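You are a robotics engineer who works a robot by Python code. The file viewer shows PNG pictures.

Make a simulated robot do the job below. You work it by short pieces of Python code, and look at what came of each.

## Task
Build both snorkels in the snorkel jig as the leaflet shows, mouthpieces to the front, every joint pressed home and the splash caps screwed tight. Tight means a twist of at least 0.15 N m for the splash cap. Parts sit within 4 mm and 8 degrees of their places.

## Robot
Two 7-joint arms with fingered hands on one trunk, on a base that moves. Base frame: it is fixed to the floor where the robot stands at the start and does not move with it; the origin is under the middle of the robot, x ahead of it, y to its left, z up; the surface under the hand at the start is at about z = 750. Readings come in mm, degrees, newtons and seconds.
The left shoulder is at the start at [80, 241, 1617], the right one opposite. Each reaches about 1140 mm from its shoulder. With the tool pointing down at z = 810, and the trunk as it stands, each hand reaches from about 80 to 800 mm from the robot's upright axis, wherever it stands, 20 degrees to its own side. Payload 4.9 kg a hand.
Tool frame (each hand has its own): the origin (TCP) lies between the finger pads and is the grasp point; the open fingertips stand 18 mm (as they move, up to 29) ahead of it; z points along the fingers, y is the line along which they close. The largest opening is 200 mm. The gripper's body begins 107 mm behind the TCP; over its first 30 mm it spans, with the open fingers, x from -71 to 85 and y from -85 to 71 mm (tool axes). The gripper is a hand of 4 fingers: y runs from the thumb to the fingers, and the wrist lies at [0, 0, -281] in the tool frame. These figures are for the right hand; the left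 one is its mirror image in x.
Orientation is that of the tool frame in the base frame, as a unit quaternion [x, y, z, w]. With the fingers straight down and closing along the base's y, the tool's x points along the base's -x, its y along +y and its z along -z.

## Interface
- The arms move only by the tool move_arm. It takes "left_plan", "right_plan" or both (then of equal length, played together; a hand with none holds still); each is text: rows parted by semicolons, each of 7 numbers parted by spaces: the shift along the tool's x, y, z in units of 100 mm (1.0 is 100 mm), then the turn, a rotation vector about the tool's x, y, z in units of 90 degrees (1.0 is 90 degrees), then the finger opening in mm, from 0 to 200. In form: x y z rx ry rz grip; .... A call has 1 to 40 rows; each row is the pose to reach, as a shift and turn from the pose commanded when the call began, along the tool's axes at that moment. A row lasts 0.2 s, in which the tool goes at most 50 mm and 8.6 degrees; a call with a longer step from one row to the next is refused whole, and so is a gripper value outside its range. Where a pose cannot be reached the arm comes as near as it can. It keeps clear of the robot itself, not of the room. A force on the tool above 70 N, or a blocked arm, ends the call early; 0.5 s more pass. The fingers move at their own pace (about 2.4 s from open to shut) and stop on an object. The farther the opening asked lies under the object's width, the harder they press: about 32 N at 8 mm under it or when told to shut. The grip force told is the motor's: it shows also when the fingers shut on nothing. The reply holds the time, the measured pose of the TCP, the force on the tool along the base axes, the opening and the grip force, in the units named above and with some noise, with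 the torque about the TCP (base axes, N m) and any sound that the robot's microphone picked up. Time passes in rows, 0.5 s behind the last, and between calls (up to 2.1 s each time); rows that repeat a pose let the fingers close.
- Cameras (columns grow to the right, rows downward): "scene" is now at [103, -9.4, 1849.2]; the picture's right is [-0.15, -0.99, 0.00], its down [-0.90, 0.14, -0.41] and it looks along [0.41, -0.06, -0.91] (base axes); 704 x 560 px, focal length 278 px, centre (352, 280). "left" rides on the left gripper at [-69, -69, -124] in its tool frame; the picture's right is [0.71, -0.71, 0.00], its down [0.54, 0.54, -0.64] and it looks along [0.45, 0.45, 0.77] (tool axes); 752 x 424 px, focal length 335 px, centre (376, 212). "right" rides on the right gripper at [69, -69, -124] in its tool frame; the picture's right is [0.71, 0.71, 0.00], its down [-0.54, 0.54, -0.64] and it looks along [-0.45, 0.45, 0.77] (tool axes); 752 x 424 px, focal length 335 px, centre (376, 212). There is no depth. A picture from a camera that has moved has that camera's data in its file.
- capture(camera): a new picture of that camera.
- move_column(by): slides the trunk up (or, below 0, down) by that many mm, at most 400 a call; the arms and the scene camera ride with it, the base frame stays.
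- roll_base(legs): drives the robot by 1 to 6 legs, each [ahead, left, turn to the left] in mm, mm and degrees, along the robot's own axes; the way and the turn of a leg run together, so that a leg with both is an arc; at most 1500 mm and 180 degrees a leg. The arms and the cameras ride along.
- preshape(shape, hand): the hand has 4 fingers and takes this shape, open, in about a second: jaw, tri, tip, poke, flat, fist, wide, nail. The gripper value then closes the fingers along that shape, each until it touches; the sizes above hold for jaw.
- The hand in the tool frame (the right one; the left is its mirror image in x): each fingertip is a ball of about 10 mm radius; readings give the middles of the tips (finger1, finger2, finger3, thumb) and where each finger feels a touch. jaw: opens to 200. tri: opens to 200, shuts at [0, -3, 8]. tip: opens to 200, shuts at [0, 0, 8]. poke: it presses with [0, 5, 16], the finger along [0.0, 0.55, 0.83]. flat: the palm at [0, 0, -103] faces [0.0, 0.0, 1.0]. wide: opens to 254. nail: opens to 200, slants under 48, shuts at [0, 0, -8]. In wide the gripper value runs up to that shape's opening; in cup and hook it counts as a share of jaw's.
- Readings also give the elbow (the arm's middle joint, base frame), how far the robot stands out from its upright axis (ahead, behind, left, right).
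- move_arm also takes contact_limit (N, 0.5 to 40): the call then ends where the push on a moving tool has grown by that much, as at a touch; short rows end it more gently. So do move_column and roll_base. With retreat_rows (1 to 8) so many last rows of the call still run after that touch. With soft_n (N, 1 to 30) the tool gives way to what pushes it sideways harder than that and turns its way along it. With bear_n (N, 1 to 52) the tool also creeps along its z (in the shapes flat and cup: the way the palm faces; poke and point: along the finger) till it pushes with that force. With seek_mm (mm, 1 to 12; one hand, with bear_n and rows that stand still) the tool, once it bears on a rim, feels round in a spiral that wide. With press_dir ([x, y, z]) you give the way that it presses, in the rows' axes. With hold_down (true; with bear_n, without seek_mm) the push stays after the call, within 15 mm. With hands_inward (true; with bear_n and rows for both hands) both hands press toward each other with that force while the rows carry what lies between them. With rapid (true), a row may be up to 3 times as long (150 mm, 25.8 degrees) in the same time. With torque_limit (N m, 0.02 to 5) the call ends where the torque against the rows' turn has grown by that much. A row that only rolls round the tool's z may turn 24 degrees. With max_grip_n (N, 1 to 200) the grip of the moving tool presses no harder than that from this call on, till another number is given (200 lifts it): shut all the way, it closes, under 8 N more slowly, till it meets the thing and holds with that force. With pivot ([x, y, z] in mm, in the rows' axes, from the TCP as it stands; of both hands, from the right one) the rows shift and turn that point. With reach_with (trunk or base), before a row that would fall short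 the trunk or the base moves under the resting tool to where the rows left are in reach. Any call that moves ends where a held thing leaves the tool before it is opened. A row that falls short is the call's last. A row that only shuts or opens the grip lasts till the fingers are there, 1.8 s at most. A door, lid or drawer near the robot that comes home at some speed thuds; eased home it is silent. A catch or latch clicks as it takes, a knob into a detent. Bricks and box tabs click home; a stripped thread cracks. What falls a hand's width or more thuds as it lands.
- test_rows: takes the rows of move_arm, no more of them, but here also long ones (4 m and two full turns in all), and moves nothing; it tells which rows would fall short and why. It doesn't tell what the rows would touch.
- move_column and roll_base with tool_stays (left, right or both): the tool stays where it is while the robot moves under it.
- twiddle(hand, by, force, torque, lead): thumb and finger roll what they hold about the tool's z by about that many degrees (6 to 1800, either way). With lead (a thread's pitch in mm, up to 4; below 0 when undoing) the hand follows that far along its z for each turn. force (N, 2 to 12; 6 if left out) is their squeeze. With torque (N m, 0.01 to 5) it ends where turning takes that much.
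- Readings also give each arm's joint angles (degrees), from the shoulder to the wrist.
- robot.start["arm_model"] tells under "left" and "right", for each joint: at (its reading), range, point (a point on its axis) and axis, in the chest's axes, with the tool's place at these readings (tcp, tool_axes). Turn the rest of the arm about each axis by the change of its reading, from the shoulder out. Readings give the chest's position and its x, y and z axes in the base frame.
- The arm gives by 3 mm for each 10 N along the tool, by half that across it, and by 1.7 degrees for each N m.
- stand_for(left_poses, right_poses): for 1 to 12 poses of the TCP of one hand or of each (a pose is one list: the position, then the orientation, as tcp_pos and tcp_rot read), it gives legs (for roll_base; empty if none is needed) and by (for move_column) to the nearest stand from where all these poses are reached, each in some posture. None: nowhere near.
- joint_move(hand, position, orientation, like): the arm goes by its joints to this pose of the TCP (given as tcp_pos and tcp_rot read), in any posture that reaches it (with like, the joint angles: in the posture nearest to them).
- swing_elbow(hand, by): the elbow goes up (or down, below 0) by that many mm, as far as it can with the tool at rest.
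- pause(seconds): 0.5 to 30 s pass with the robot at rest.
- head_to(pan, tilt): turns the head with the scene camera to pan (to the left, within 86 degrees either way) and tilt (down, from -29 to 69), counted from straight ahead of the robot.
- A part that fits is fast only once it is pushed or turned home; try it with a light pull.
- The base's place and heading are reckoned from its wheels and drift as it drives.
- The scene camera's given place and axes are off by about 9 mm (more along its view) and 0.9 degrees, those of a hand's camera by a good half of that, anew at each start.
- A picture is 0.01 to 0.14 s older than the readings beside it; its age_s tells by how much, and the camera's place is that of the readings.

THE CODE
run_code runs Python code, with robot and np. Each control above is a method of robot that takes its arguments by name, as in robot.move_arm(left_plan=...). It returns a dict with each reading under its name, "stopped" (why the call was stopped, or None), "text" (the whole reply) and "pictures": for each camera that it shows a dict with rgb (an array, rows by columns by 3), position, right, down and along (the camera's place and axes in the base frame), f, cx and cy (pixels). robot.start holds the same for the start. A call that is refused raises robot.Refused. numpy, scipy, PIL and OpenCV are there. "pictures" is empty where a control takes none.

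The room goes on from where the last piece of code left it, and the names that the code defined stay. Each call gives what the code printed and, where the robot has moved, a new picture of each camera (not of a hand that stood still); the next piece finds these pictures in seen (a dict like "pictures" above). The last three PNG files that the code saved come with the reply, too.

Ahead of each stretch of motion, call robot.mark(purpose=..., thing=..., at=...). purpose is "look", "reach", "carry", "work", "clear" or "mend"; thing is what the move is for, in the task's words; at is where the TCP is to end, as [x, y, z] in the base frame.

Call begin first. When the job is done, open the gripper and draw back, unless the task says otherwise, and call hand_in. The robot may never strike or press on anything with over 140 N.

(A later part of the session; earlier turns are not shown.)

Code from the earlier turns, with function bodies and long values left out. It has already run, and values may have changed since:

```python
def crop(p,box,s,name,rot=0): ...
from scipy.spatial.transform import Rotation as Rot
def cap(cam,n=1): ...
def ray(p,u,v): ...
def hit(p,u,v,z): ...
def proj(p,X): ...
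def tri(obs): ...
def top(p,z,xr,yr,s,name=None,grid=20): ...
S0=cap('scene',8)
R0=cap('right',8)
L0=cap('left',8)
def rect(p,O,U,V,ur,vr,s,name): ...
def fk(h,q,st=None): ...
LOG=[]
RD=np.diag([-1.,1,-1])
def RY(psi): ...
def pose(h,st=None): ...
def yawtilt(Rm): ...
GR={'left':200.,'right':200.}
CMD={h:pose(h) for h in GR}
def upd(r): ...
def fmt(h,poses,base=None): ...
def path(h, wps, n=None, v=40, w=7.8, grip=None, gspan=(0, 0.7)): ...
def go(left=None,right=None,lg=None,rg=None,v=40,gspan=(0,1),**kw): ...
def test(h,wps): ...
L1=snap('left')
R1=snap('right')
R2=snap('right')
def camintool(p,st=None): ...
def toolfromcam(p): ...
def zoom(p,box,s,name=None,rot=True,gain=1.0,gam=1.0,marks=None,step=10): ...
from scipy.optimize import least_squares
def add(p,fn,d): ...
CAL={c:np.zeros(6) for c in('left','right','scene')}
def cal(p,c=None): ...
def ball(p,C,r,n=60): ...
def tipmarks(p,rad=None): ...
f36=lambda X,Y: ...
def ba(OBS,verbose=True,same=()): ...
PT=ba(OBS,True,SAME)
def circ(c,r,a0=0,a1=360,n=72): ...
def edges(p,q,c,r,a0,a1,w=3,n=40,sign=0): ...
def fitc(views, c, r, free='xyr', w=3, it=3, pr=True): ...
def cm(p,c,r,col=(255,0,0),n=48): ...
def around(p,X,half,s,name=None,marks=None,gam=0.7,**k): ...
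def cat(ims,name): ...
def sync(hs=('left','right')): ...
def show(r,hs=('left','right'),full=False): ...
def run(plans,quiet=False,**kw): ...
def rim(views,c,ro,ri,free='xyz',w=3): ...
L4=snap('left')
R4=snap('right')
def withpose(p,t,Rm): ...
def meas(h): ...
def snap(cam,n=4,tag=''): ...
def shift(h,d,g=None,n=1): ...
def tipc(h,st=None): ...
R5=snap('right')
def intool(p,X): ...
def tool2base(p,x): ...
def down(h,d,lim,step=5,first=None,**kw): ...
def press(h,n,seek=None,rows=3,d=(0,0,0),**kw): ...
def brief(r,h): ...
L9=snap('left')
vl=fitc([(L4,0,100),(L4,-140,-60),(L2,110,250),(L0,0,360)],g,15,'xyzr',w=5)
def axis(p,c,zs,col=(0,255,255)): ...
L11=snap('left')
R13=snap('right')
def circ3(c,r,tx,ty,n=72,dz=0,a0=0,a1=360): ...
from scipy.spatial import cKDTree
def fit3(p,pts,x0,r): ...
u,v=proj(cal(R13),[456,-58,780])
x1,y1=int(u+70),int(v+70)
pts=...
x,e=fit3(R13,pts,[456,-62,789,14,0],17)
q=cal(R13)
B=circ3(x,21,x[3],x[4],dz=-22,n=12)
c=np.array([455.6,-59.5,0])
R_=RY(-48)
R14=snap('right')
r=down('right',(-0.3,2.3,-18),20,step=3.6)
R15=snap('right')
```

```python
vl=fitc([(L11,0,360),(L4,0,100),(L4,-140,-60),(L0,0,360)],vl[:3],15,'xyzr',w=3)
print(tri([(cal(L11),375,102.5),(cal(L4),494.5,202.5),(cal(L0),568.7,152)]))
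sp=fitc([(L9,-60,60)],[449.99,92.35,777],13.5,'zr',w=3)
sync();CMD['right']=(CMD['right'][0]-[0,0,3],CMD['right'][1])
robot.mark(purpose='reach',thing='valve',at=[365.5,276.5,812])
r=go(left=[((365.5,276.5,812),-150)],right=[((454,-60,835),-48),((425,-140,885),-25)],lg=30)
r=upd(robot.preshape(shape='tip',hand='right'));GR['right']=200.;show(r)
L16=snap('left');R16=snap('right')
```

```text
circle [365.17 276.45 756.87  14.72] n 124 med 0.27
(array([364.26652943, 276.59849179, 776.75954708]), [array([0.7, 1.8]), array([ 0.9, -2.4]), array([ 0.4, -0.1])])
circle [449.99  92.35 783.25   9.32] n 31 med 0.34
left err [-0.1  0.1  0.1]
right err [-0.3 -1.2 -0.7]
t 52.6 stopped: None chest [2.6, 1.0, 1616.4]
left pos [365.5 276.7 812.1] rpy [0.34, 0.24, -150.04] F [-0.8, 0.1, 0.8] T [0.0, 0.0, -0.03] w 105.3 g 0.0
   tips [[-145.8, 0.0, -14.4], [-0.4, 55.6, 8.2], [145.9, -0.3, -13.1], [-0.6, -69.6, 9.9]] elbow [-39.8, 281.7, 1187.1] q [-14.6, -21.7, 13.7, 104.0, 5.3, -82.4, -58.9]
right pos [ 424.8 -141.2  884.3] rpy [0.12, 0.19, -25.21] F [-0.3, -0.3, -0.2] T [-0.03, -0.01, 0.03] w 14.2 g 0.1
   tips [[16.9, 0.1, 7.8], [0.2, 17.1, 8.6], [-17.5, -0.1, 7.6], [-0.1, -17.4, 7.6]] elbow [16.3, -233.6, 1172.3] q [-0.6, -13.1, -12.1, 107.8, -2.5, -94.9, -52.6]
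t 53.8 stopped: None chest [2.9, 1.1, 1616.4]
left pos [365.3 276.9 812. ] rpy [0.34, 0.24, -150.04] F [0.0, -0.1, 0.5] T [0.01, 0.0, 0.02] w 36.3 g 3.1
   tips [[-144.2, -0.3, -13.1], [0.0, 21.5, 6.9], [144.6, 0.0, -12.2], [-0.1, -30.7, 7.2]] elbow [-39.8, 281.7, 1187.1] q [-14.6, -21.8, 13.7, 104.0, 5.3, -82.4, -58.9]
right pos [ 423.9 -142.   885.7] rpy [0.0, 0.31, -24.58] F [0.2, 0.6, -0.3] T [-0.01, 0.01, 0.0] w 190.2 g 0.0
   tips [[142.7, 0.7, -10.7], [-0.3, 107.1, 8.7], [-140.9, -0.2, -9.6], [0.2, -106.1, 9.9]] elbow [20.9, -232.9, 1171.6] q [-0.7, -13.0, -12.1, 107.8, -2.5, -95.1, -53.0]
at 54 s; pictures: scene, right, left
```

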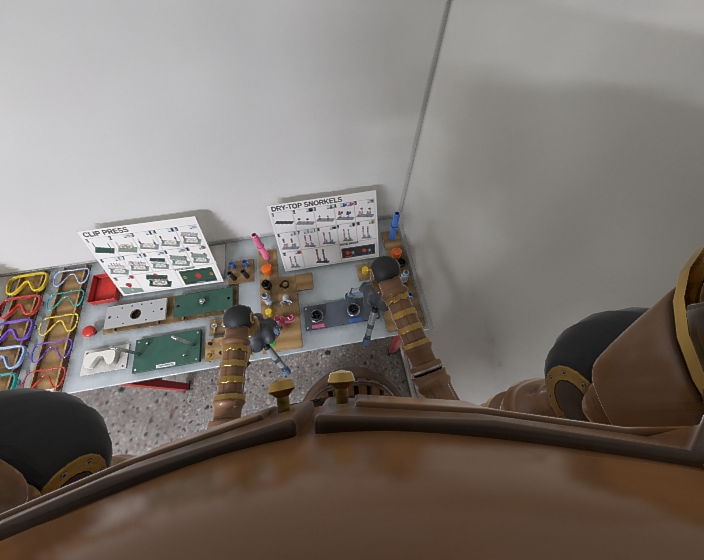

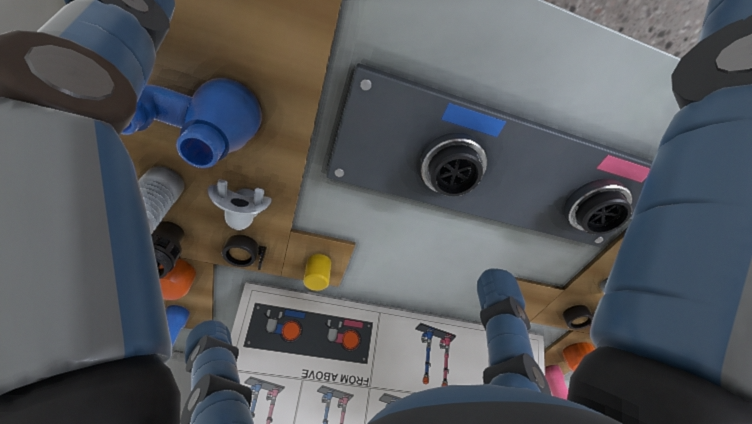

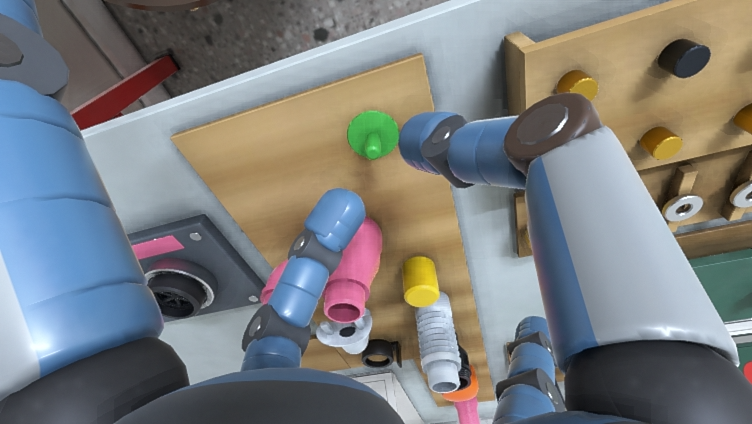

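```python
f6=lambda X,Y:(240+X/6,180+Y/6)
SP=[((449.4,92.3,772),f6(461,819)),((455.8,-57.3,772),f6(681,781)),((365.3,276.5,760),f6(189,981)),((395.8,-297.3,760),f6(1045,829)),(PT['rFloat'],f6(752,537)),(PT['lFloat'],f6(171,790)),(PT['scrFL'],f6(393,776)),(PT['scrFR'],f6(798,709)),(PT['lfBR'],f6(835,460)),(PT['lfBL'],f6(272,552)),(PT['lFlex'],f6(146,695)),(PT['lBody'],f6(228,832))]
s=least_squares(lambda c:np.r_[np.concatenate([(proj(cal(S0,c),X)-uv)/0.4 for X,uv in SP]),c[:3]/6,c[3:]/0.6],np.zeros(6));print(np.round(s.x,2),np.round(s.fun[:-6]*0.4,1));CAL['scene']=s.x
q=cal(S0)
for uv in [(360+165/4,120+900/4),(360+215/4,120+1100/4),(360+182/4,120+890/4),(360+232/4,120+1100/4)]: print(np.round(hit(q,*uv,0)))
for uv in [(448,5),(425,110)]:
    d=ray(q,*uv)
    print([np.round(q['position']+d*(x-q['position'][0])/d[0]) for x in(900,930,960)])
S16=snap('scene');zoom(S16,(340,130,460,410),4,'a.png',rot=False)
print(hit(cal(R1),340,281,750),hit(cal(R1),360,281,750),hit(cal(L1),350,278,750))
g=fitc([(L16,0,360)],vl[:3],14.72,'xy');print(intool(L16,g),intool(L16,[*g[:2],778]))
cat([around(L16,vl[:3]+[0,0,8],40,8,marks=[cm(L16,g[:3],g[3]),axis(L16,g,[755,760,765,770,775,780])])],'b.png')
```

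```text
[-2.53 -2.38 -0.69  0.   -0.65 -1.06] [-0.  -0.3 -0.  -0.1  0.2  0.2 -0.  -0.5  0.3 -0.3 -0.  -0.2  0.6  0.3
 -0.3  0.   0.   0.6 -0.1  0.  -0.  -0.1 -0.7  0.3]
[ 426. -374.    0.]
[ 117. -388.    0.]
[ 439. -405.    0.]
[ 113. -414.    0.]
[array([ 900., -331., 1532.]), array([ 930., -343., 1520.]), array([ 960., -355., 1508.])]
[array([ 900., -337., 1285.]), array([ 930., -350., 1263.]), array([ 960., -362., 1242.])]
[ 907.03833285 -276.63006452  750.        ] [ 907.24441952 -242.36262719  750.        ] [870.93603757 226.05741663 750.        ]
circle [365.86 276.44 756.87  14.72] n 23 med 0.42
[3.000e-02 3.100e-01 5.513e+01] [ 0.12  0.43 34.  ]
at 54 s; pictures: a.png, b.png
```

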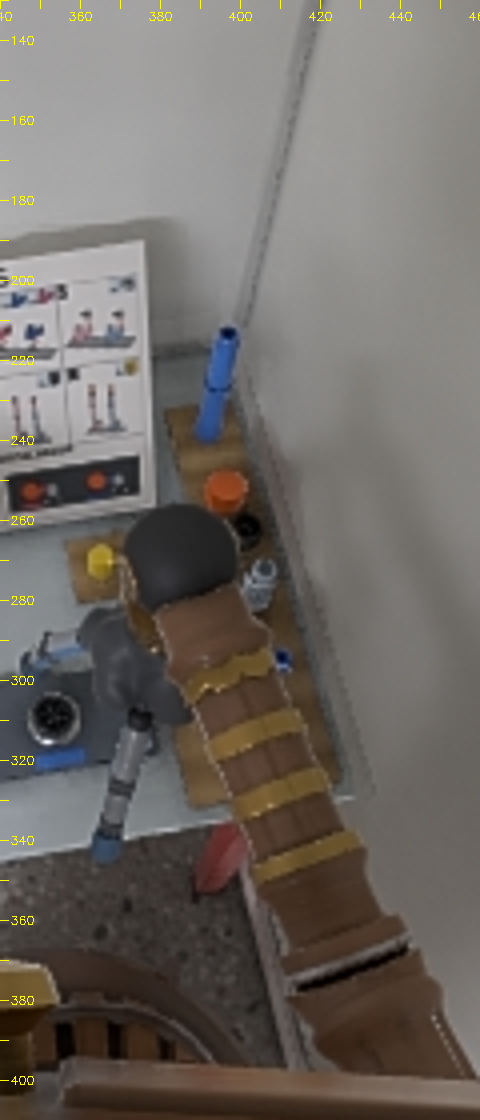

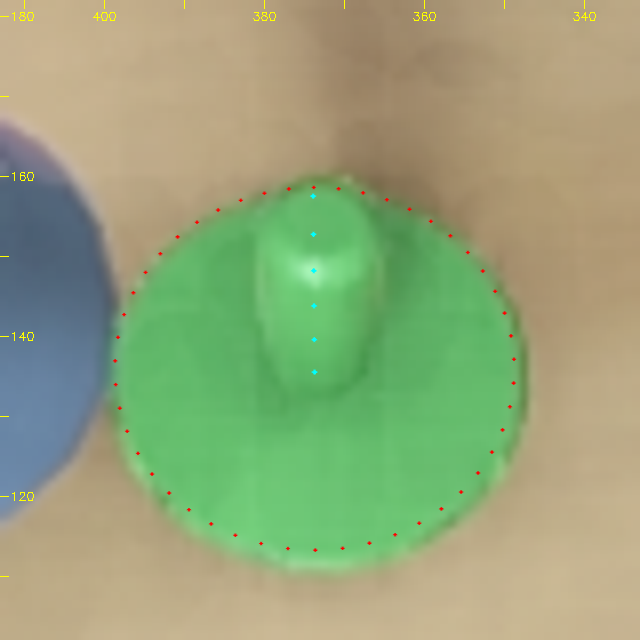

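```python
cat([zoom(R0,(120,40,260,200),4,rot=False,gam=1.0,gain=1.3),zoom(R1,(250,230,350,424),4,rot=False,gam=1.0,gain=1.3)],'a.png')
cat([zoom(R2,(260,320,360,424),6,rot=False,gam=1.0,gain=1.3),zoom(S16,(390,0,470,220),4,rot=False,gain=1.2)],'b.png')
zoom(S0,(385,325,440,405),12,'c.png',rot=False,gain=1.3);
```

```text
at 54 s; pictures: a.png, b.png, c.png
```

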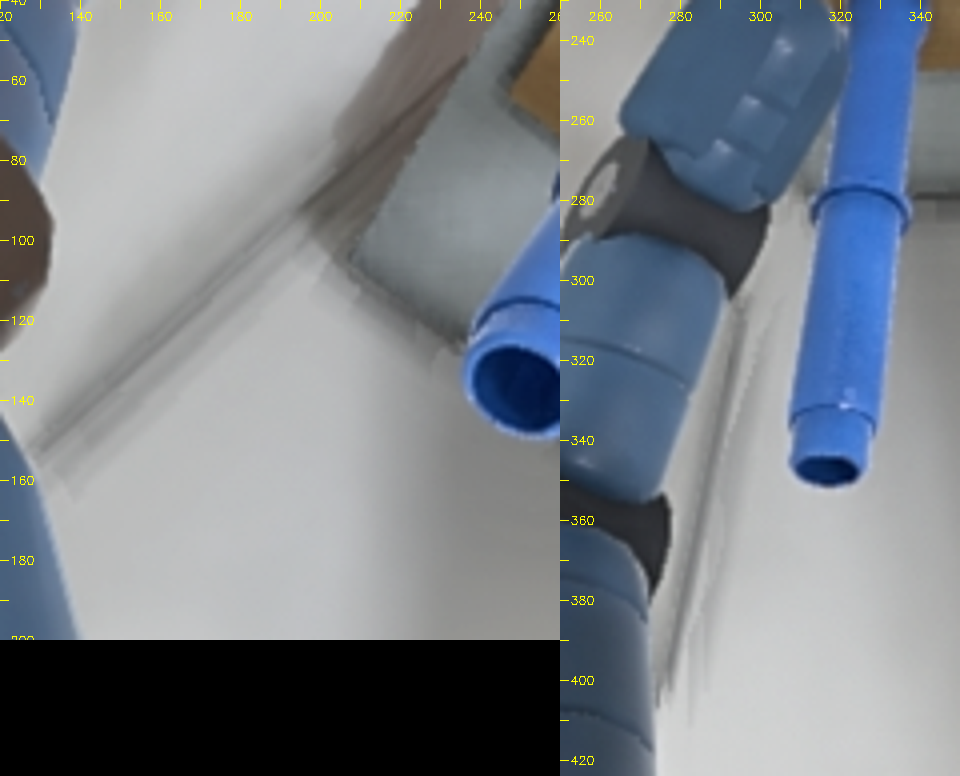

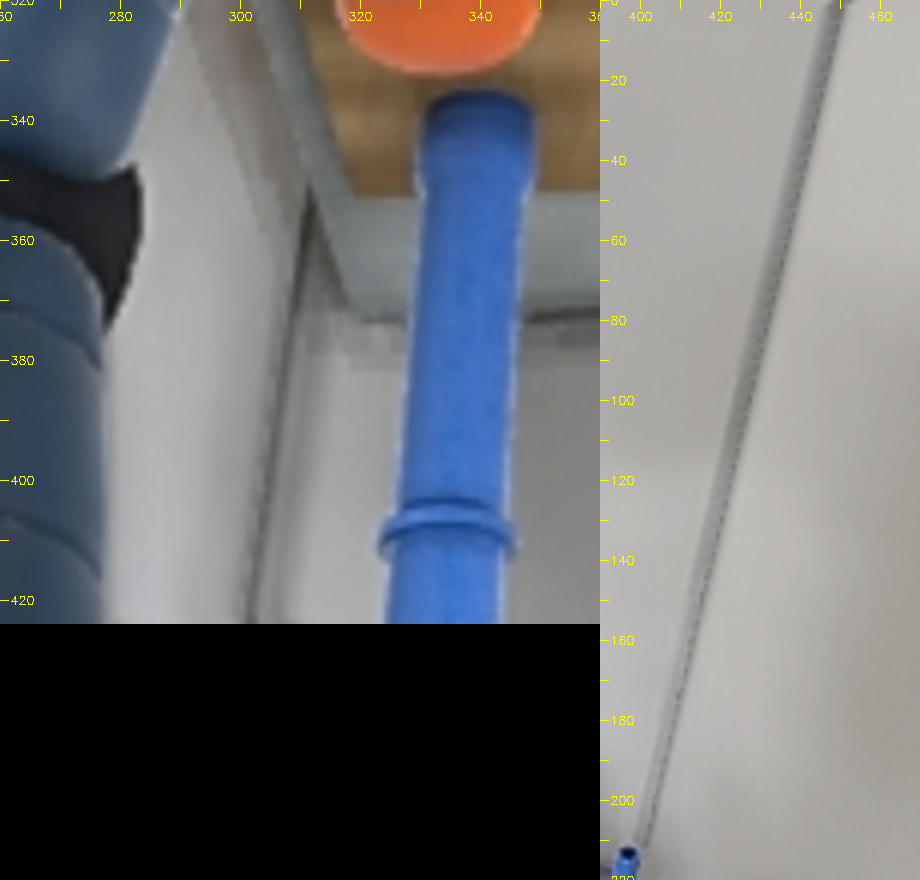

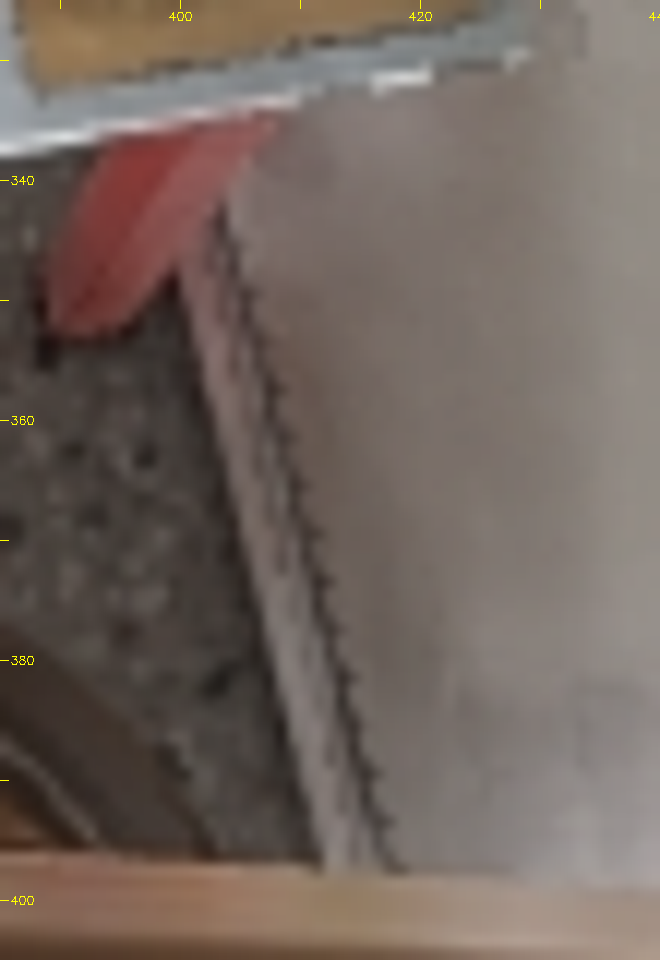

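```python
A=[];b=[]
for p,uv in[(R0,(130,153)),(R0,(196,91.5)),(R1,(277,400)),(R1,(292,318)),(R2,(301.5,420)),(R2,(310.5,360)),(S16,(448.5,5)),(S16,(417.5,140))]:
    q=cal(p);d=ray(q,*uv)[:2];d/=np.linalg.norm(d);n=np.array([-d[1],d[0]]);A.append(n);b.append(n@q['position'][:2])
X=np.linalg.lstsq(np.array(A),np.array(b),rcond=None)[0];print(X,np.array(A)@X-b)
q=cal(S0)
print(hit(q,400.5,350,0),hit(q,411.5,396,0),hit(q,405.5,350,90),hit(q,417.5,396,90),hit(q,429,329.5,750), hit(cal(R0),208.5,104.5,750))
```

```text
[ 932.93566254 -350.12817441] [-1.6410789  -0.84268084  0.08229607  2.49578343  0.93678542  0.12607318
 -2.6634281   1.49125578]
[ 395.1358632  -362.28243574    0.        ] [ 113.02045937 -373.20147331    0.        ] [ 376.97616129 -375.902447     90.        ] [ 108.08343523 -390.13418635   90.        ] [ 342.42005165 -348.15795384  750.        ] [ 898.95996804 -324.25854262  750.        ]
at 54 s; pictures: none, as the robot has not moved
```

```python
for l in LOG:
    print(l['t'],l['stands out'],'L',l['left_tcp_pos'][:2],yawtilt(pose('left',l)[1])[2],l['left_shape'],l['left_gripper_width'],'R',l['right_tcp_pos'][:2],yawtilt(pose('right',l)[1])[2],l['right_shape'],l['right_gripper_width'],l['left_elbow'][1],l['right_elbow'][1])
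def onplane(p,i,t,u,v):
    q=cal(p);T,Rm=toolfromcam(p);o=Rm.T@(q['position']-T);d=Rm.T@ray(q,u,v)
    if p['cam']=='left': o=o*[-1,1,1];d=d*[-1,1,1]
    a=np.pi/2*i;er=np.array([np.cos(a),np.sin(a),0]);et=np.array([-np.sin(a),np.cos(a),0])
    X=o+d*(t-o@et)/(d@et);return np.round([X@er,X[2]],1)
zoom(R5,(120,80,620,380),2.6,'a.png',rot=False,gam=0.6)
zoom(L16,(200,70,660,380),2.6,'b.png',rot=False,gam=0.7);
```

```text
4.9 [618.0, 300.0, 350.0, 326.0] L [499.4, 268.6] -135.08 jaw 88.5 R [539.8, -222.0] -44.67 jaw 89.8 248.5 -240.0
6.6 [469.0, 300.0, 346.0, 327.0] L [365.2, 203.6] -135.08 jaw 74.8 R [393.2, -231.4] -44.67 jaw 74.9 281.1 -227.3
7.8 [478.0, 300.0, 340.0, 329.0] L [360.1, 217.9] -129.94 jaw 57.3 R [397.9, -217.3] -56.82 jaw 56.5 278.1 -221.8
9.2 [482.0, 300.0, 337.0, 328.0] L [362.5, 218.0] -129.94 jaw 57.6 R [401.6, -216.5] -56.82 jaw 57.9 274.2 -225.9
10.4 [476.0, 300.0, 337.0, 329.0] L [363.2, 218.7] -129.94 jaw 40.3 R [401.3, -219.0] -56.82 jaw 40.5 274.2 -223.7
12.5 [522.0, 300.0, 339.0, 325.0] L [449.0, 91.1] -129.95 jaw 40.0 R [413.8, -168.0] -50.21 jaw 39.9 240.5 -225.7
14.9 [522.0, 300.0, 339.0, 325.0] L [447.7, 92.1] -129.94 jaw 41.7 R [413.9, -168.1] -50.21 jaw 40.1 240.4 -225.9
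31.7 [522.0, 300.0, 339.0, 325.0] L [448.9, 92.6] -130.1 jaw 40.3 R [413.4, -168.1] -50.21 jaw 39.9 241.4 -225.9
33.6 [521.0, 300.0, 339.0, 325.0] L [449.2, 92.4] -130.1 jaw 39.8 R [411.6, -169.3] -50.21 jaw 40.0 241.4 -228.9
35.1 [524.0, 300.0, 338.0, 325.0] L [448.7, 90.6] -130.2 jaw 53.7 R [413.8, -169.0] -50.21 jaw 40.2 240.3 -226.8
37.2 [524.0, 300.0, 338.0, 325.0] L [450.0, 93.3] -129.94 jaw 20.3 R [414.2, -169.2] -50.21 jaw 40.2 242.0 -224.9
39.9 [530.0, 300.0, 362.0, 320.0] L [364.2, 274.5] -150.09 jaw 60.3 R [456.4, -56.8] -48.01 jaw 40.1 286.2 -228.6
40.8 [530.0, 300.0, 387.0, 320.0] L [364.1, 274.5] -149.98 tip 192.1 R [456.3, -56.8] -48.01 jaw 40.1 286.2 -228.6
42.8 [529.0, 300.0, 387.0, 320.0] L [364.4, 274.5] -149.98 tip 199.7 R [454.7, -57.7] -48.01 jaw 40.2 286.2 -223.2
44.0 [528.0, 300.0, 387.0, 320.0] L [364.1, 274.5] -149.98 tip 199.7 R [455.4, -57.3] -48.01 jaw 51.6 286.2 -226.4
46.9 [528.0, 300.0, 387.0, 320.0] L [364.2, 274.5] -149.98 tip 199.7 R [455.6, -60.6] -48.01 jaw 16.4 286.2 -224.5
49.3 [528.0, 300.0, 387.0, 320.0] L [364.2, 274.5] -149.98 tip 199.7 R [455.6, -59.2] -48.01 jaw 14.0 286.2 -223.2
50.9 [529.0, 300.0, 387.0, 321.0] L [364.3, 274.5] -149.98 tip 199.7 R [457.2, -56.3] -48.16 jaw 13.5 286.1 -224.3
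52.6 [509.0, 300.0, 376.0, 319.0] L [366.0, 276.9] -149.98 tip 105.3 R [423.9, -141.0] -25.07 jaw 14.2 281.7 -233.6
53.8 [569.0, 300.0, 365.0, 319.0] L [365.9, 277.2] -149.98 tip 36.3 R [425.0, -142.4] -24.71 tip 190.2 281.7 -232.9
at 54 s; pictures: a.png, b.png
```

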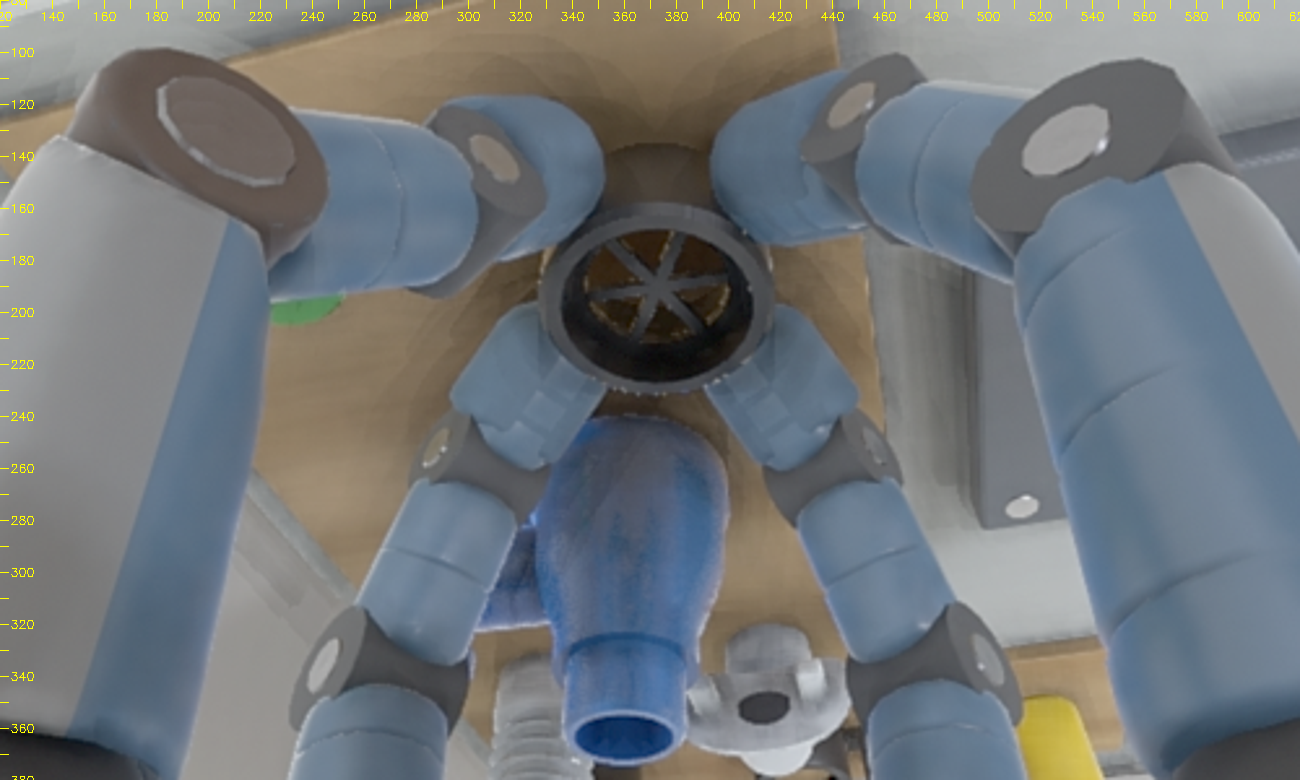

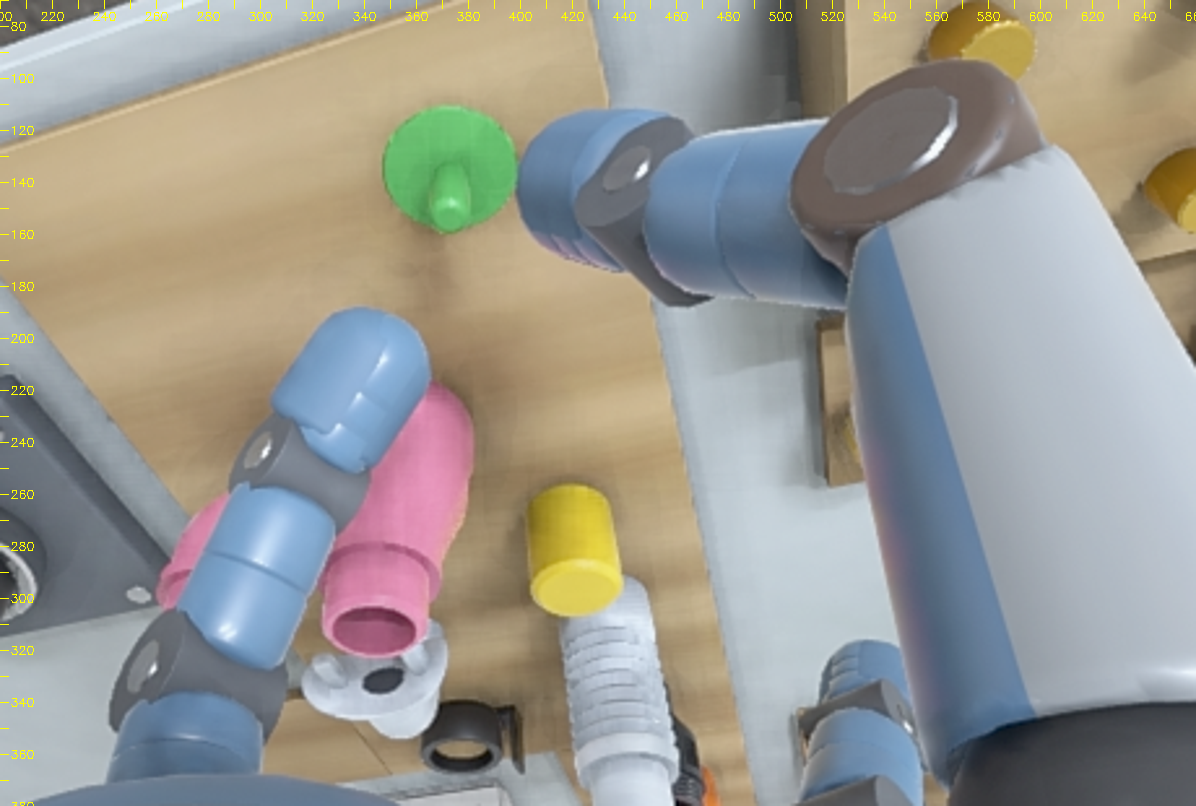

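```python
g=lambda X,Y:(120+X/2.6,80+Y/2.6)
print('R5 f2 big',onplane(R5,1,-10.84,*g(985,660)),[onplane(R5,1,-10.84,*g(*e)) for e in[(955,603),(1005,640),(1022,700),(1015,722),(965,670)]])
print('R5 f2 small',onplane(R5,1,-9.94,*g(877,447)),[onplane(R5,1,-9.94,*g(*e)) for e in[(858,412),(890,440),(902,480)]])
print('R5 f1 big',onplane(R5,0,-10.84,*g(1065,139)),[onplane(R5,0,-10.84,*g(*e)) for e in[(1140,60),(1185,100),(975,200),(1040,88)]])
for t in(9,11,13,15):
    print('thumb',t,onplane(R5,3,t,*g(227,131)),[onplane(R5,3,t,*g(*e)) for e in[(150,47),(105,65),(328,190),(255,75)]],'small',onplane(R5,3,t,*g(493,158)))
g=lambda X,Y:(200+X/2.6,70+Y/2.6)
print('L16 f2 big',onplane(L16,1,-10.84,*g(147,662)),'small',onplane(L16,1,-9.94,*g(262,450)))
for t in(11,13): print('thumb',t,onplane(L16,3,t,*g(890,140)),[onplane(L16,3,t,*g(*e)) for e in[(970,60),(1020,85),(792,195)]])
```

```text
R5 f2 big [ 64.6 -47.8] [array([ 59.8, -39.4]), array([ 75.6, -39.6]), array([ 74.2, -51.1]), array([ 68.5, -56.8]), array([ 56.1, -52.9])]
R5 f2 small [ 48.5 -10.7] [array([44.5, -4.2]), array([54.7, -4.7]), array([ 55. , -14.8])]
R5 f1 big [ 66.  -47.5] [array([ 74.9, -44.2]), array([ 75., -53.]), array([ 56.3, -47.1]), array([ 67. , -37.7])]
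thumb 9 [ 67.2 -44.5] [array([ 76.6, -40.5]), array([ 77.8, -46.8]), array([ 56.6, -42.9]), array([ 68.5, -33.4])] small [ 40.3 -14.4]
thumb 11 [ 67.1 -47.3] [array([ 76.2, -43.4]), array([ 77.4, -49.5]), array([ 56.9, -45.7]), array([ 68.3, -36.6])] small [ 41.2 -18.2]
thumb 13 [ 67. -50.] [array([ 75.8, -46.2]), array([ 76.9, -52.2]), array([ 57.2, -48.5]), array([ 68.2, -39.7])] small [ 42. -22.]
thumb 15 [ 66.9 -52.8] [array([ 75.4, -49.1]), array([ 76.5, -54.8]), array([ 57.5, -51.3]), array([ 68.1, -42.8])] small [ 42.9 -25.8]
L16 f2 big [ 60.6 -46.1] small [ 40.2 -11.5]
thumb 11 [ 68.9 -48.3] [array([ 78.1, -45.3]), array([ 79. , -52.8]), array([ 59.1, -46.2])]
thumb 13 [ 68.8 -51.1] [array([ 77.7, -48.2]), array([ 78.5, -55.4]), array([ 59.3, -49. ])]
at 54 s; pictures: none, as the robot has not moved
```

```python
def lean(psi,ly=0,lx=0):
    Rm=Rot.from_euler('y',lx,degrees=True).as_matrix()@Rot.from_euler('x',-ly,degrees=True).as_matrix()@RY(psi)
    return tuple(Rot.from_matrix(Rm@RD.T).as_euler('xyz',degrees=True))
def RE(e): return Rot.from_euler('xyz',e,degrees=True).as_matrix()@RD
sync()
robot.mark(purpose='reach',thing='valve',at=[365.2,276.2,782.5])
n=11
r=run({'left':path('left',[((365.2,276.2,800),-150),((365.2,276.2,782.5),-150)],n,grip=22,gspan=(0,1)),'right':path('right',[((408,-200,878),lean(-20,4)),((398,-262,852),lean(-16,8))],n,grip=20,gspan=(0,1))})
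print(r['stands out'])
L17=snap('left');R17=snap('right')
g=fitc([(L17,100,260)],[365.2,276.2,756.5],15,'xy');print(intool(L17,g))
vr=fitc([(R17,0,360),(R4,0,130),(R2,110,250)],[395.8,-297.3,756.5],15,'xyz',w=4)
cat([around(L17,g[:3]+[0,0,8],55,5,marks=[cm(L17,g[:3],g[3]),axis(L17,g,[755,760,765,770,775,780])]),around(R17,vr[:3]+[0,0,8],55,5,marks=[cm(R17,vr[:3],vr[3]),axis(R17,vr,[755,760,765,770,775,780])])],'b.png')
```

```text
left err [-1.   0.2  0.6]
right err [0.4 0.2 0.8]
t 56.6 stopped: None chest [1.4, 0.1, 1616.8]
left pos [364.2 276.4 783.1] rpy [-0.08, -0.3, -150.1] F [0.2, 0.8, -0.6] T [0.01, -0.03, 0.01] w 22.8 g 0.1
   tips [[-143.6, 0.3, -10.7], [-0.5, 19.8, 8.3], [146.2, 0.0, -13.1], [-0.4, -20.5, 8.5]] elbow [-33.4, 280.3, 1184.8] q [-14.7, -20.5, 13.7, 99.0, 5.0, -79.1, -59.1]
right pos [ 398.5 -261.8  852.8] rpy [-7.56, -2.57, -16.09] F [0.1, 1.3, 0.1] T [0.02, 0.0, -0.03] w 28.6 g 3.2
   tips [[145.3, 0.4, -13.5], [0.5, 20.9, 7.8], [-144.8, 0.0, -11.8], [0.0, -27.6, 7.9]] elbow [-18.3, -241.5, 1176.6] q [-0.8, -17.7, -1.8, 106.8, -8.5, -89.1, -71.2]
[554.0, 300.0, 365.0, 337.0]
circle [364.48 275.91 756.5   15.  ] n 29 med 0.18
[ 0.13  0.6  26.51]
circle [ 395.32 -296.33  757.84   15.  ] n 109 med 0.42
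at 57 s; pictures: scene, right, left, b.png
```

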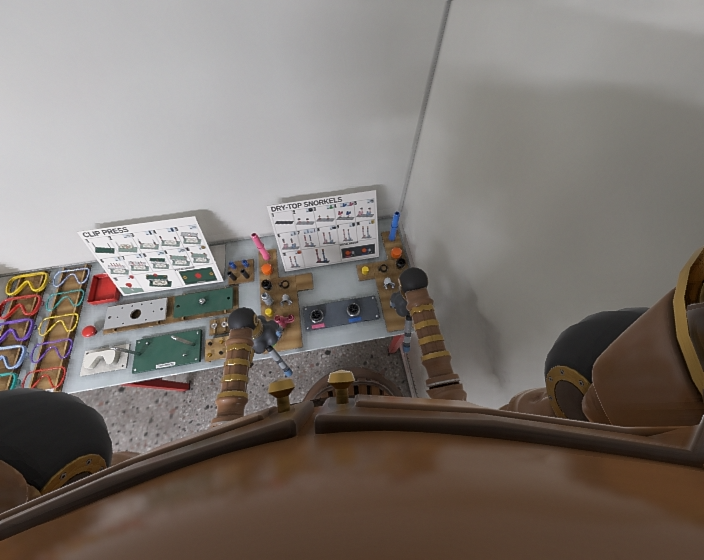

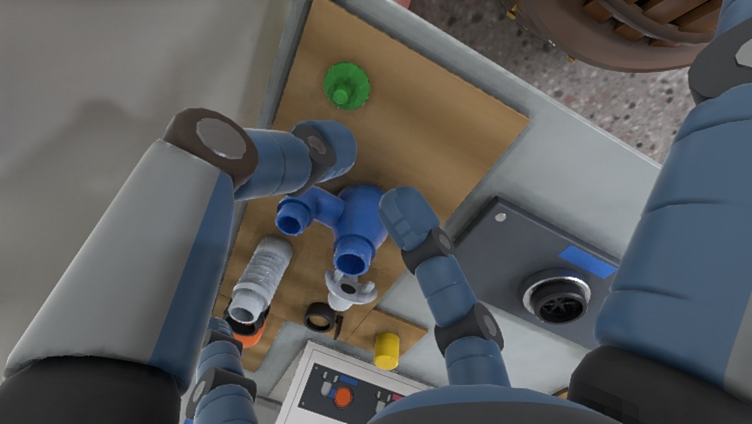

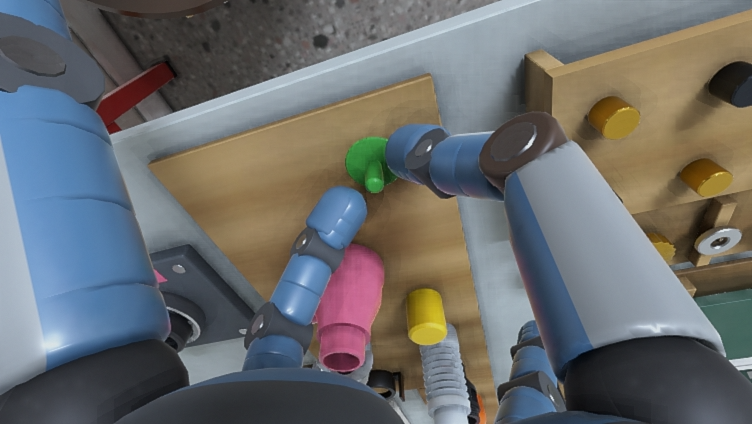

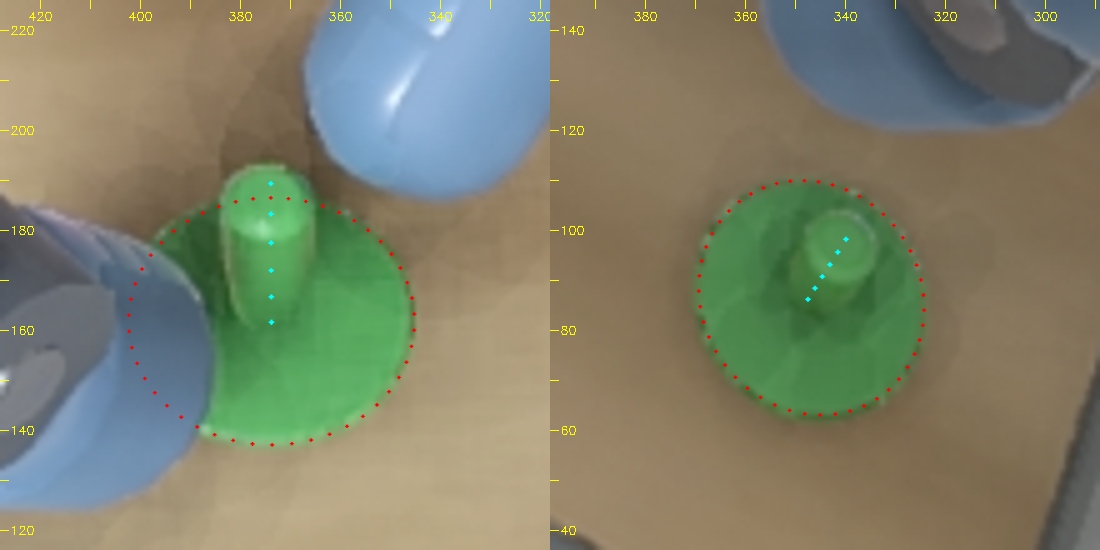

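```python
robot.mark(purpose='reach',thing='valve',at=[395.4,-295,783])
e=lean(-16,10)
pr=path('right',[((395.6,-293,812),e),((395.4,-295,797),e),((395.4,-295,783),e)],v=12)
pl=[(CMD['left'][0]+[0.3,-0.4,0],CMD['left'][1],0)]*len(pr)
r=run({'left':pl,'right':pr},max_grip_n=7,contact_limit=10)
print(r['stands out'])
L18=snap('left');R18=snap('right')
g=fitc([(R18,100,330)],[395.4,-296.4,756.8],15,'xy');print(intool(R18,g),intool(R18,[*g[:2],774]))
cat([around(L18,tool2base(L18,[0,0,15]),55,5),around(R18,g[:3]+[0,0,8],55,5,marks=[cm(R18,g[:3],g[3]),axis(R18,g,[755,760,765,770,775,780])])],'b.png')
```

```text
left err [-0.3  1.  -0.5]
right err [-0.7  2.   0.8]
t 60.7 stopped: None chest [1.7, -0.0, 1616.8]
left pos [365.2 276.8 782. ] rpy [0.17, -0.25, -150.04] F [-0.1, -0.6, -0.3] T [-0.02, -0.05, 0.0] w 7.0 g 7.4
   tips [[-127.0, -0.3, 1.9], [0.1, 13.1, 6.6], [115.5, -0.1, 5.6], [-0.8, -10.9, 7.2]] elbow [-34.4, 279.2, 1183.1] q [-14.7, -20.4, 13.7, 98.8, 5.0, -79.1, -59.1]
right pos [ 394.7 -293.   783.8] rpy [-9.6, -2.87, -16.05] F [-0.4, -0.1, -0.7] T [-0.05, 0.03, 0.03] w 21.5 g 0.1
   tips [[145.7, 0.3, -13.7], [-0.1, 18.7, 8.2], [-144.1, 0.7, -11.2], [-0.1, -20.3, 8.2]] elbow [-6.6, -244.2, 1175.9] q [-0.6, -16.2, 0.8, 95.8, -10.0, -79.5, -72.2]
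  * left_touch [None, [-0.6, 5.2, 8.1], None, [-0.2, -3.7, 7.3]]
[549.0, 300.0, 349.0, 361.0]
circle [ 394.03 -296.05  756.8    15.  ] n 24 med 0.21
[ 1.19  1.46 27.13] [ 0.33 -1.4  10.2 ]
at 61 s; pictures: scene, right, left, b.png
```

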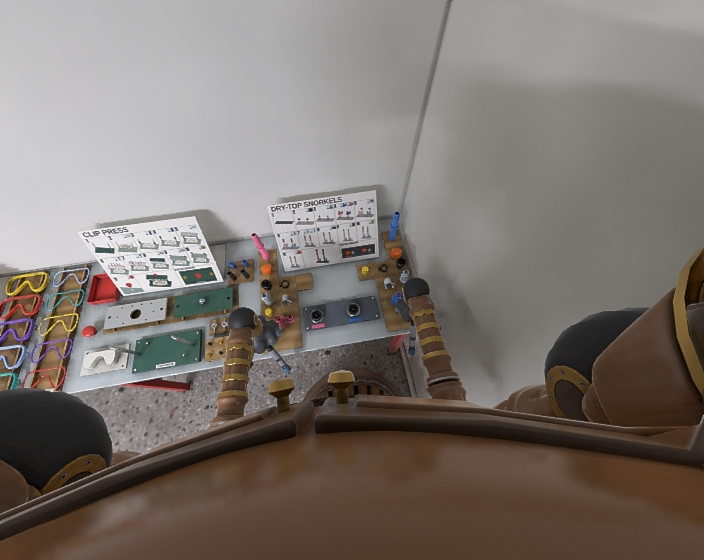

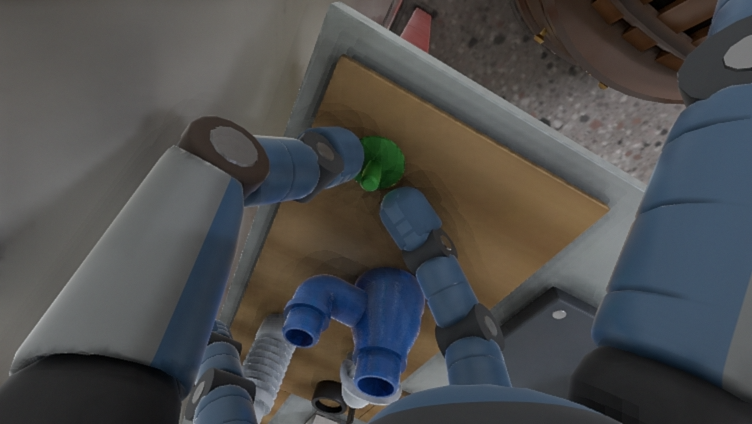

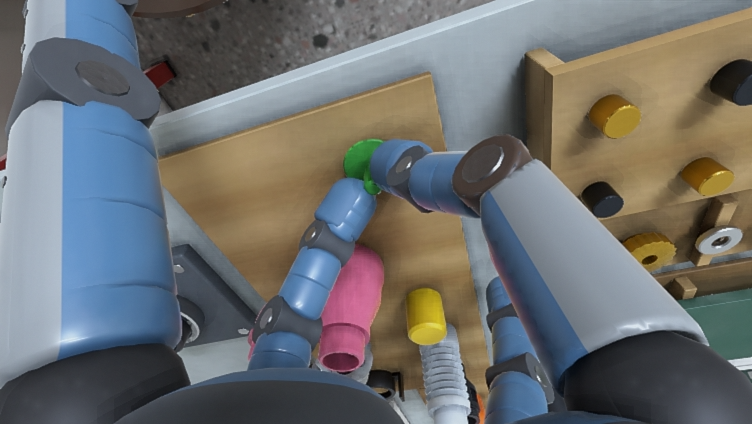

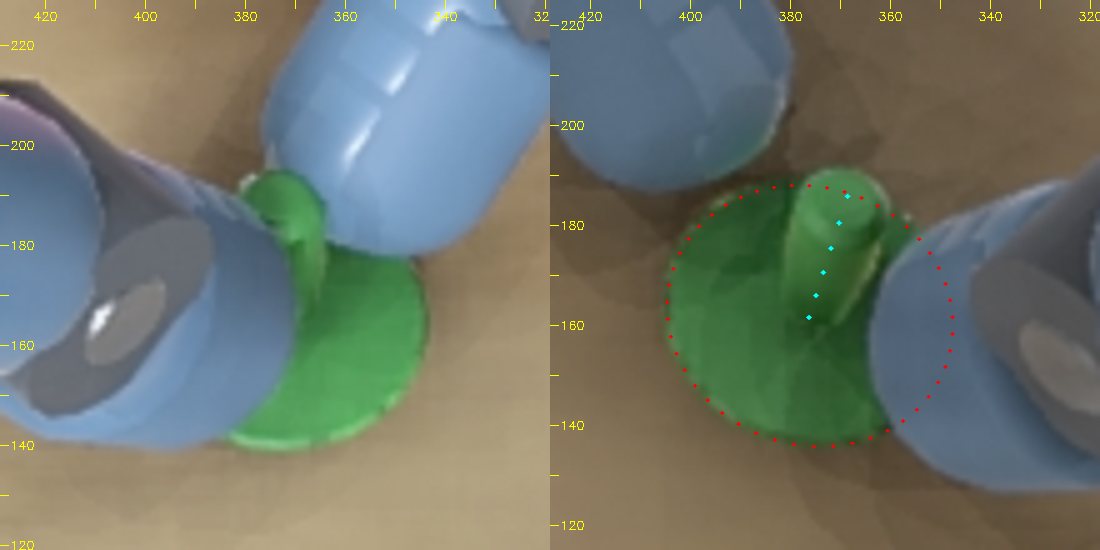

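```python
robot.mark(purpose='carry',thing='valve',at=[449.4,92.3,830])
pl=path('left',[((365.5,272,830),-150),((380,215,864),-150),((430,115,858),-150),((449.4,92.3,830),-150)],v=34)
pr=[(CMD['right'][0]+[-0.3,-1.3,0],CMD['right'][1],0)]*len(pl)
r=run({'left':pl,'right':pr},max_grip_n=7)
print(r['stands out'])
L19=snap('left');R19=snap('right')
cat([around(L19,tool2base(L19,[0,0,25]),60,5,marks=[cm(L19,[449.4,92.3,784.2],17)]),around(R19,tool2base(R19,[0,0,15]),55,5)],'b.png')
```

```text
left err [ 0.   0.4 -1.2]
right err [0.4 1.6 0. ]
t 63.7 stopped: None chest [2.8, -0.0, 1616.9]
left pos [449.4  92.7 828.8] rpy [-0.27, -0.36, -150.01] F [0.1, -0.4, -0.3] T [0.02, 0.0, 0.03] w 6.5 g 7.2
   tips [[-127.0, -0.3, 1.9], [-0.4, 13.5, 7.9], [115.1, -0.2, 5.3], [-0.8, -10.9, 7.2]] elbow [69.0, 243.7, 1166.4] q [-20.0, -6.9, -1.5, 94.7, -0.1, -88.2, -38.5]
right pos [ 395.5 -294.7  783. ] rpy [-9.58, -2.84, -15.96] F [0.2, 0.8, 0.1] T [0.01, 0.01, -0.01] w 7.3 g 7.0
   tips [[120.0, 0.8, 4.6], [0.4, 12.1, 6.9], [-128.5, -0.6, 0.3], [0.5, -12.3, 7.0]] elbow [-6.6, -244.2, 1175.9] q [-0.5, -16.3, 1.0, 95.8, -10.0, -79.4, -72.4]
  * left_touch [None, [0.2, 4.2, 8.1], None, [0.1, -3.8, 8.3]]
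  * right_touch [None, [0.4, 3.6, 8.2], None, [1.8, -4.5, 7.1]]
[564.0, 300.0, 341.0, 356.0]
at 64 s; pictures: scene, right, left, b.png
```

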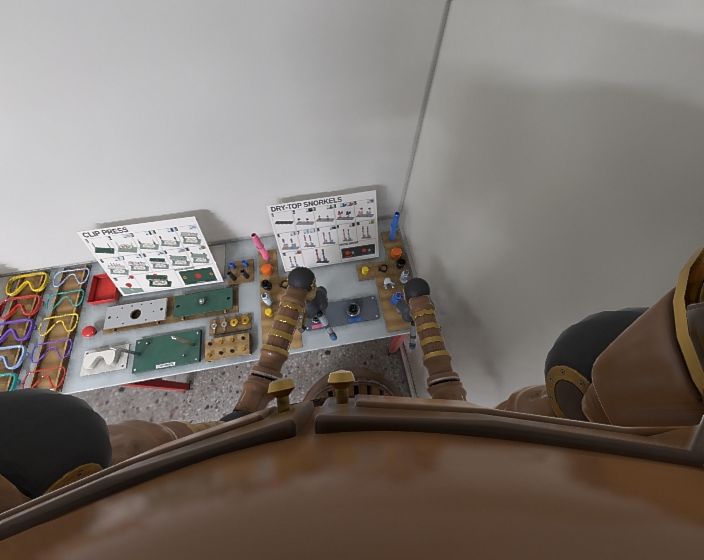

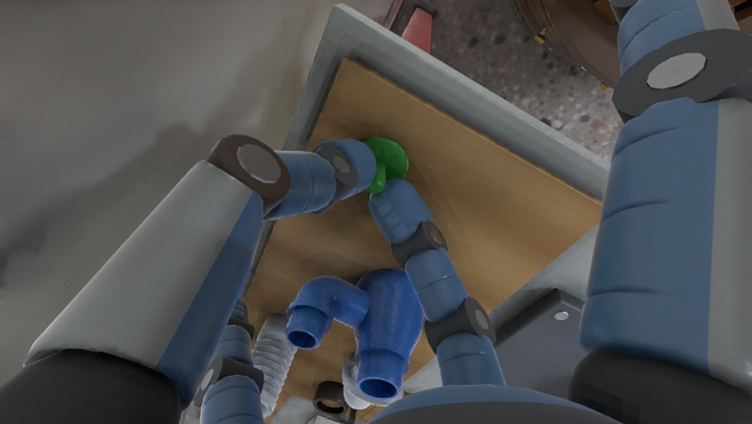

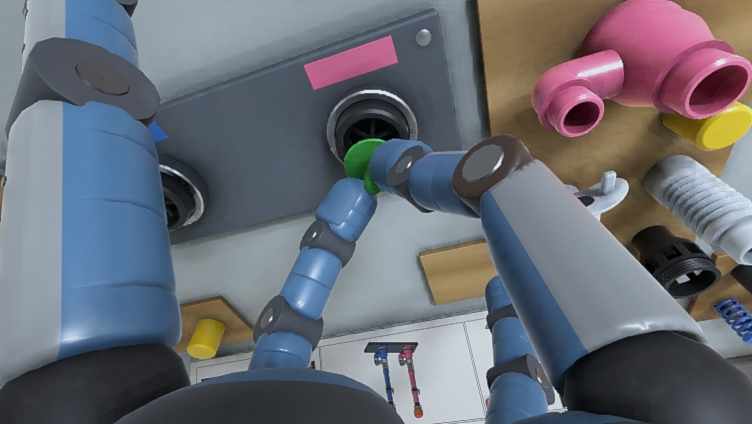

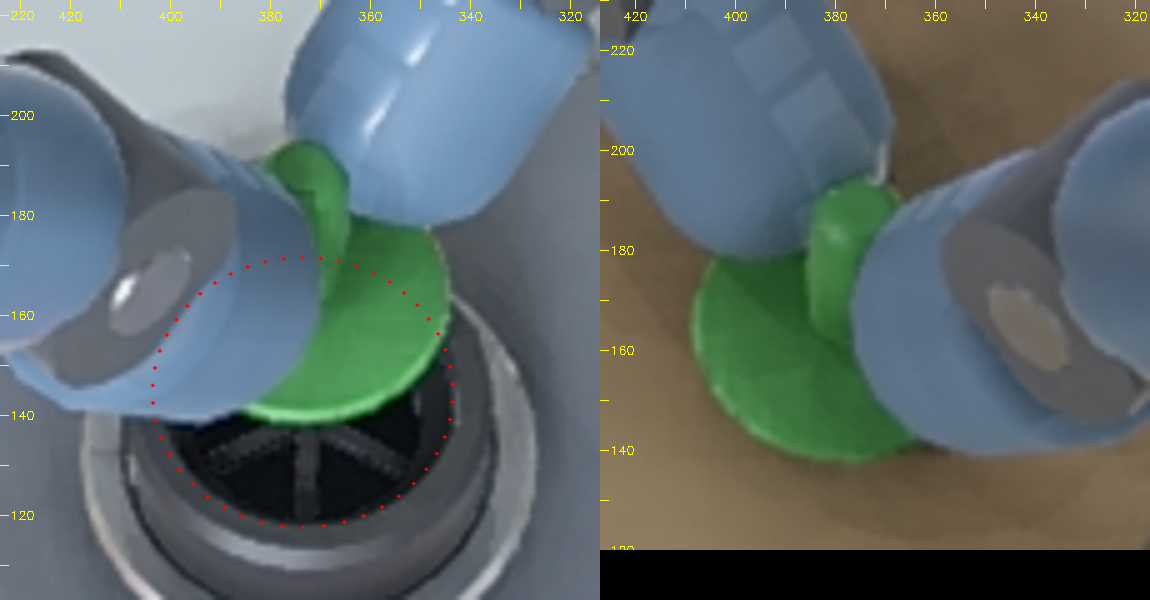

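```python
d=fitc([(L19,190,320)],tool2base(L19,[0,0,25]),15,'xy');print(intool(L19,d))
c=fitc([(L19,130,290,1)],[449.4,92.3,784.2],17,'xy');print(intool(L19,c))
off=c[:2]-d[:2];print(off)
robot.mark(purpose='carry',thing='valve',at=[449.4,92.3,804])
r=down('left',(*np.clip(off,-2,2),-32),2.5,step=3)
brief(r,'left')
L20=snap('left')
cat([around(L20,tool2base(L20,[0,0,20]),60,7,marks=[cm(L20,[449.4,92.3,784.2],17)])],'b.png')
```

```text
circle [449.68  91.64 803.77  15.  ] n 35 med 0.23
[-0.18  1.18 25.  ]
circle [449.44  91.65 784.2   17.  ] n 35 med 0.12
[-0.26  1.14 44.57]
[-0.24201419  0.01112968]
t 66.0 stopped: stopped in row 9 (left hand): the force on the tool changed by as much as was asked; the commanded pose now lies on the row's line, as far along as the tool got chest [2.9, 0.1, 1616.8]
left pos [449.   93.1 811.1] rpy [-0.27, -0.33, -149.97] F [-0.2, 0.3, -0.8] T [0.0, 0.01, 0.0] w 6.3 g 7.1
   tips [[-127.0, -0.3, 1.9], [-0.6, 11.8, 7.2], [115.1, -0.2, 5.3], [-0.3, -11.0, 8.8]] elbow [70.5, 244.7, 1167.9] q [-19.9, -6.5, -1.6, 91.8, -0.1, -85.7, -38.4]
  * left_touch [None, [0.1, 5.5, 8.1], None, [0.2, -3.7, 7.5]]
  * right_touch [None, [1.1, 4.3, 8.3], None, [1.5, -4.9, 7.4]]
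  * stopped in row 9 (left hand) the force on the tool changed by as much as was asked; the commanded pose now lies on the row's line, as far along as the tool got
["stopped in row 9 (left hand): the force on the tool changed by as much as was asked; the commanded pose now lies on the row's line, as far along as the tool got"]
at 66 s; pictures: scene, left, b.png
```

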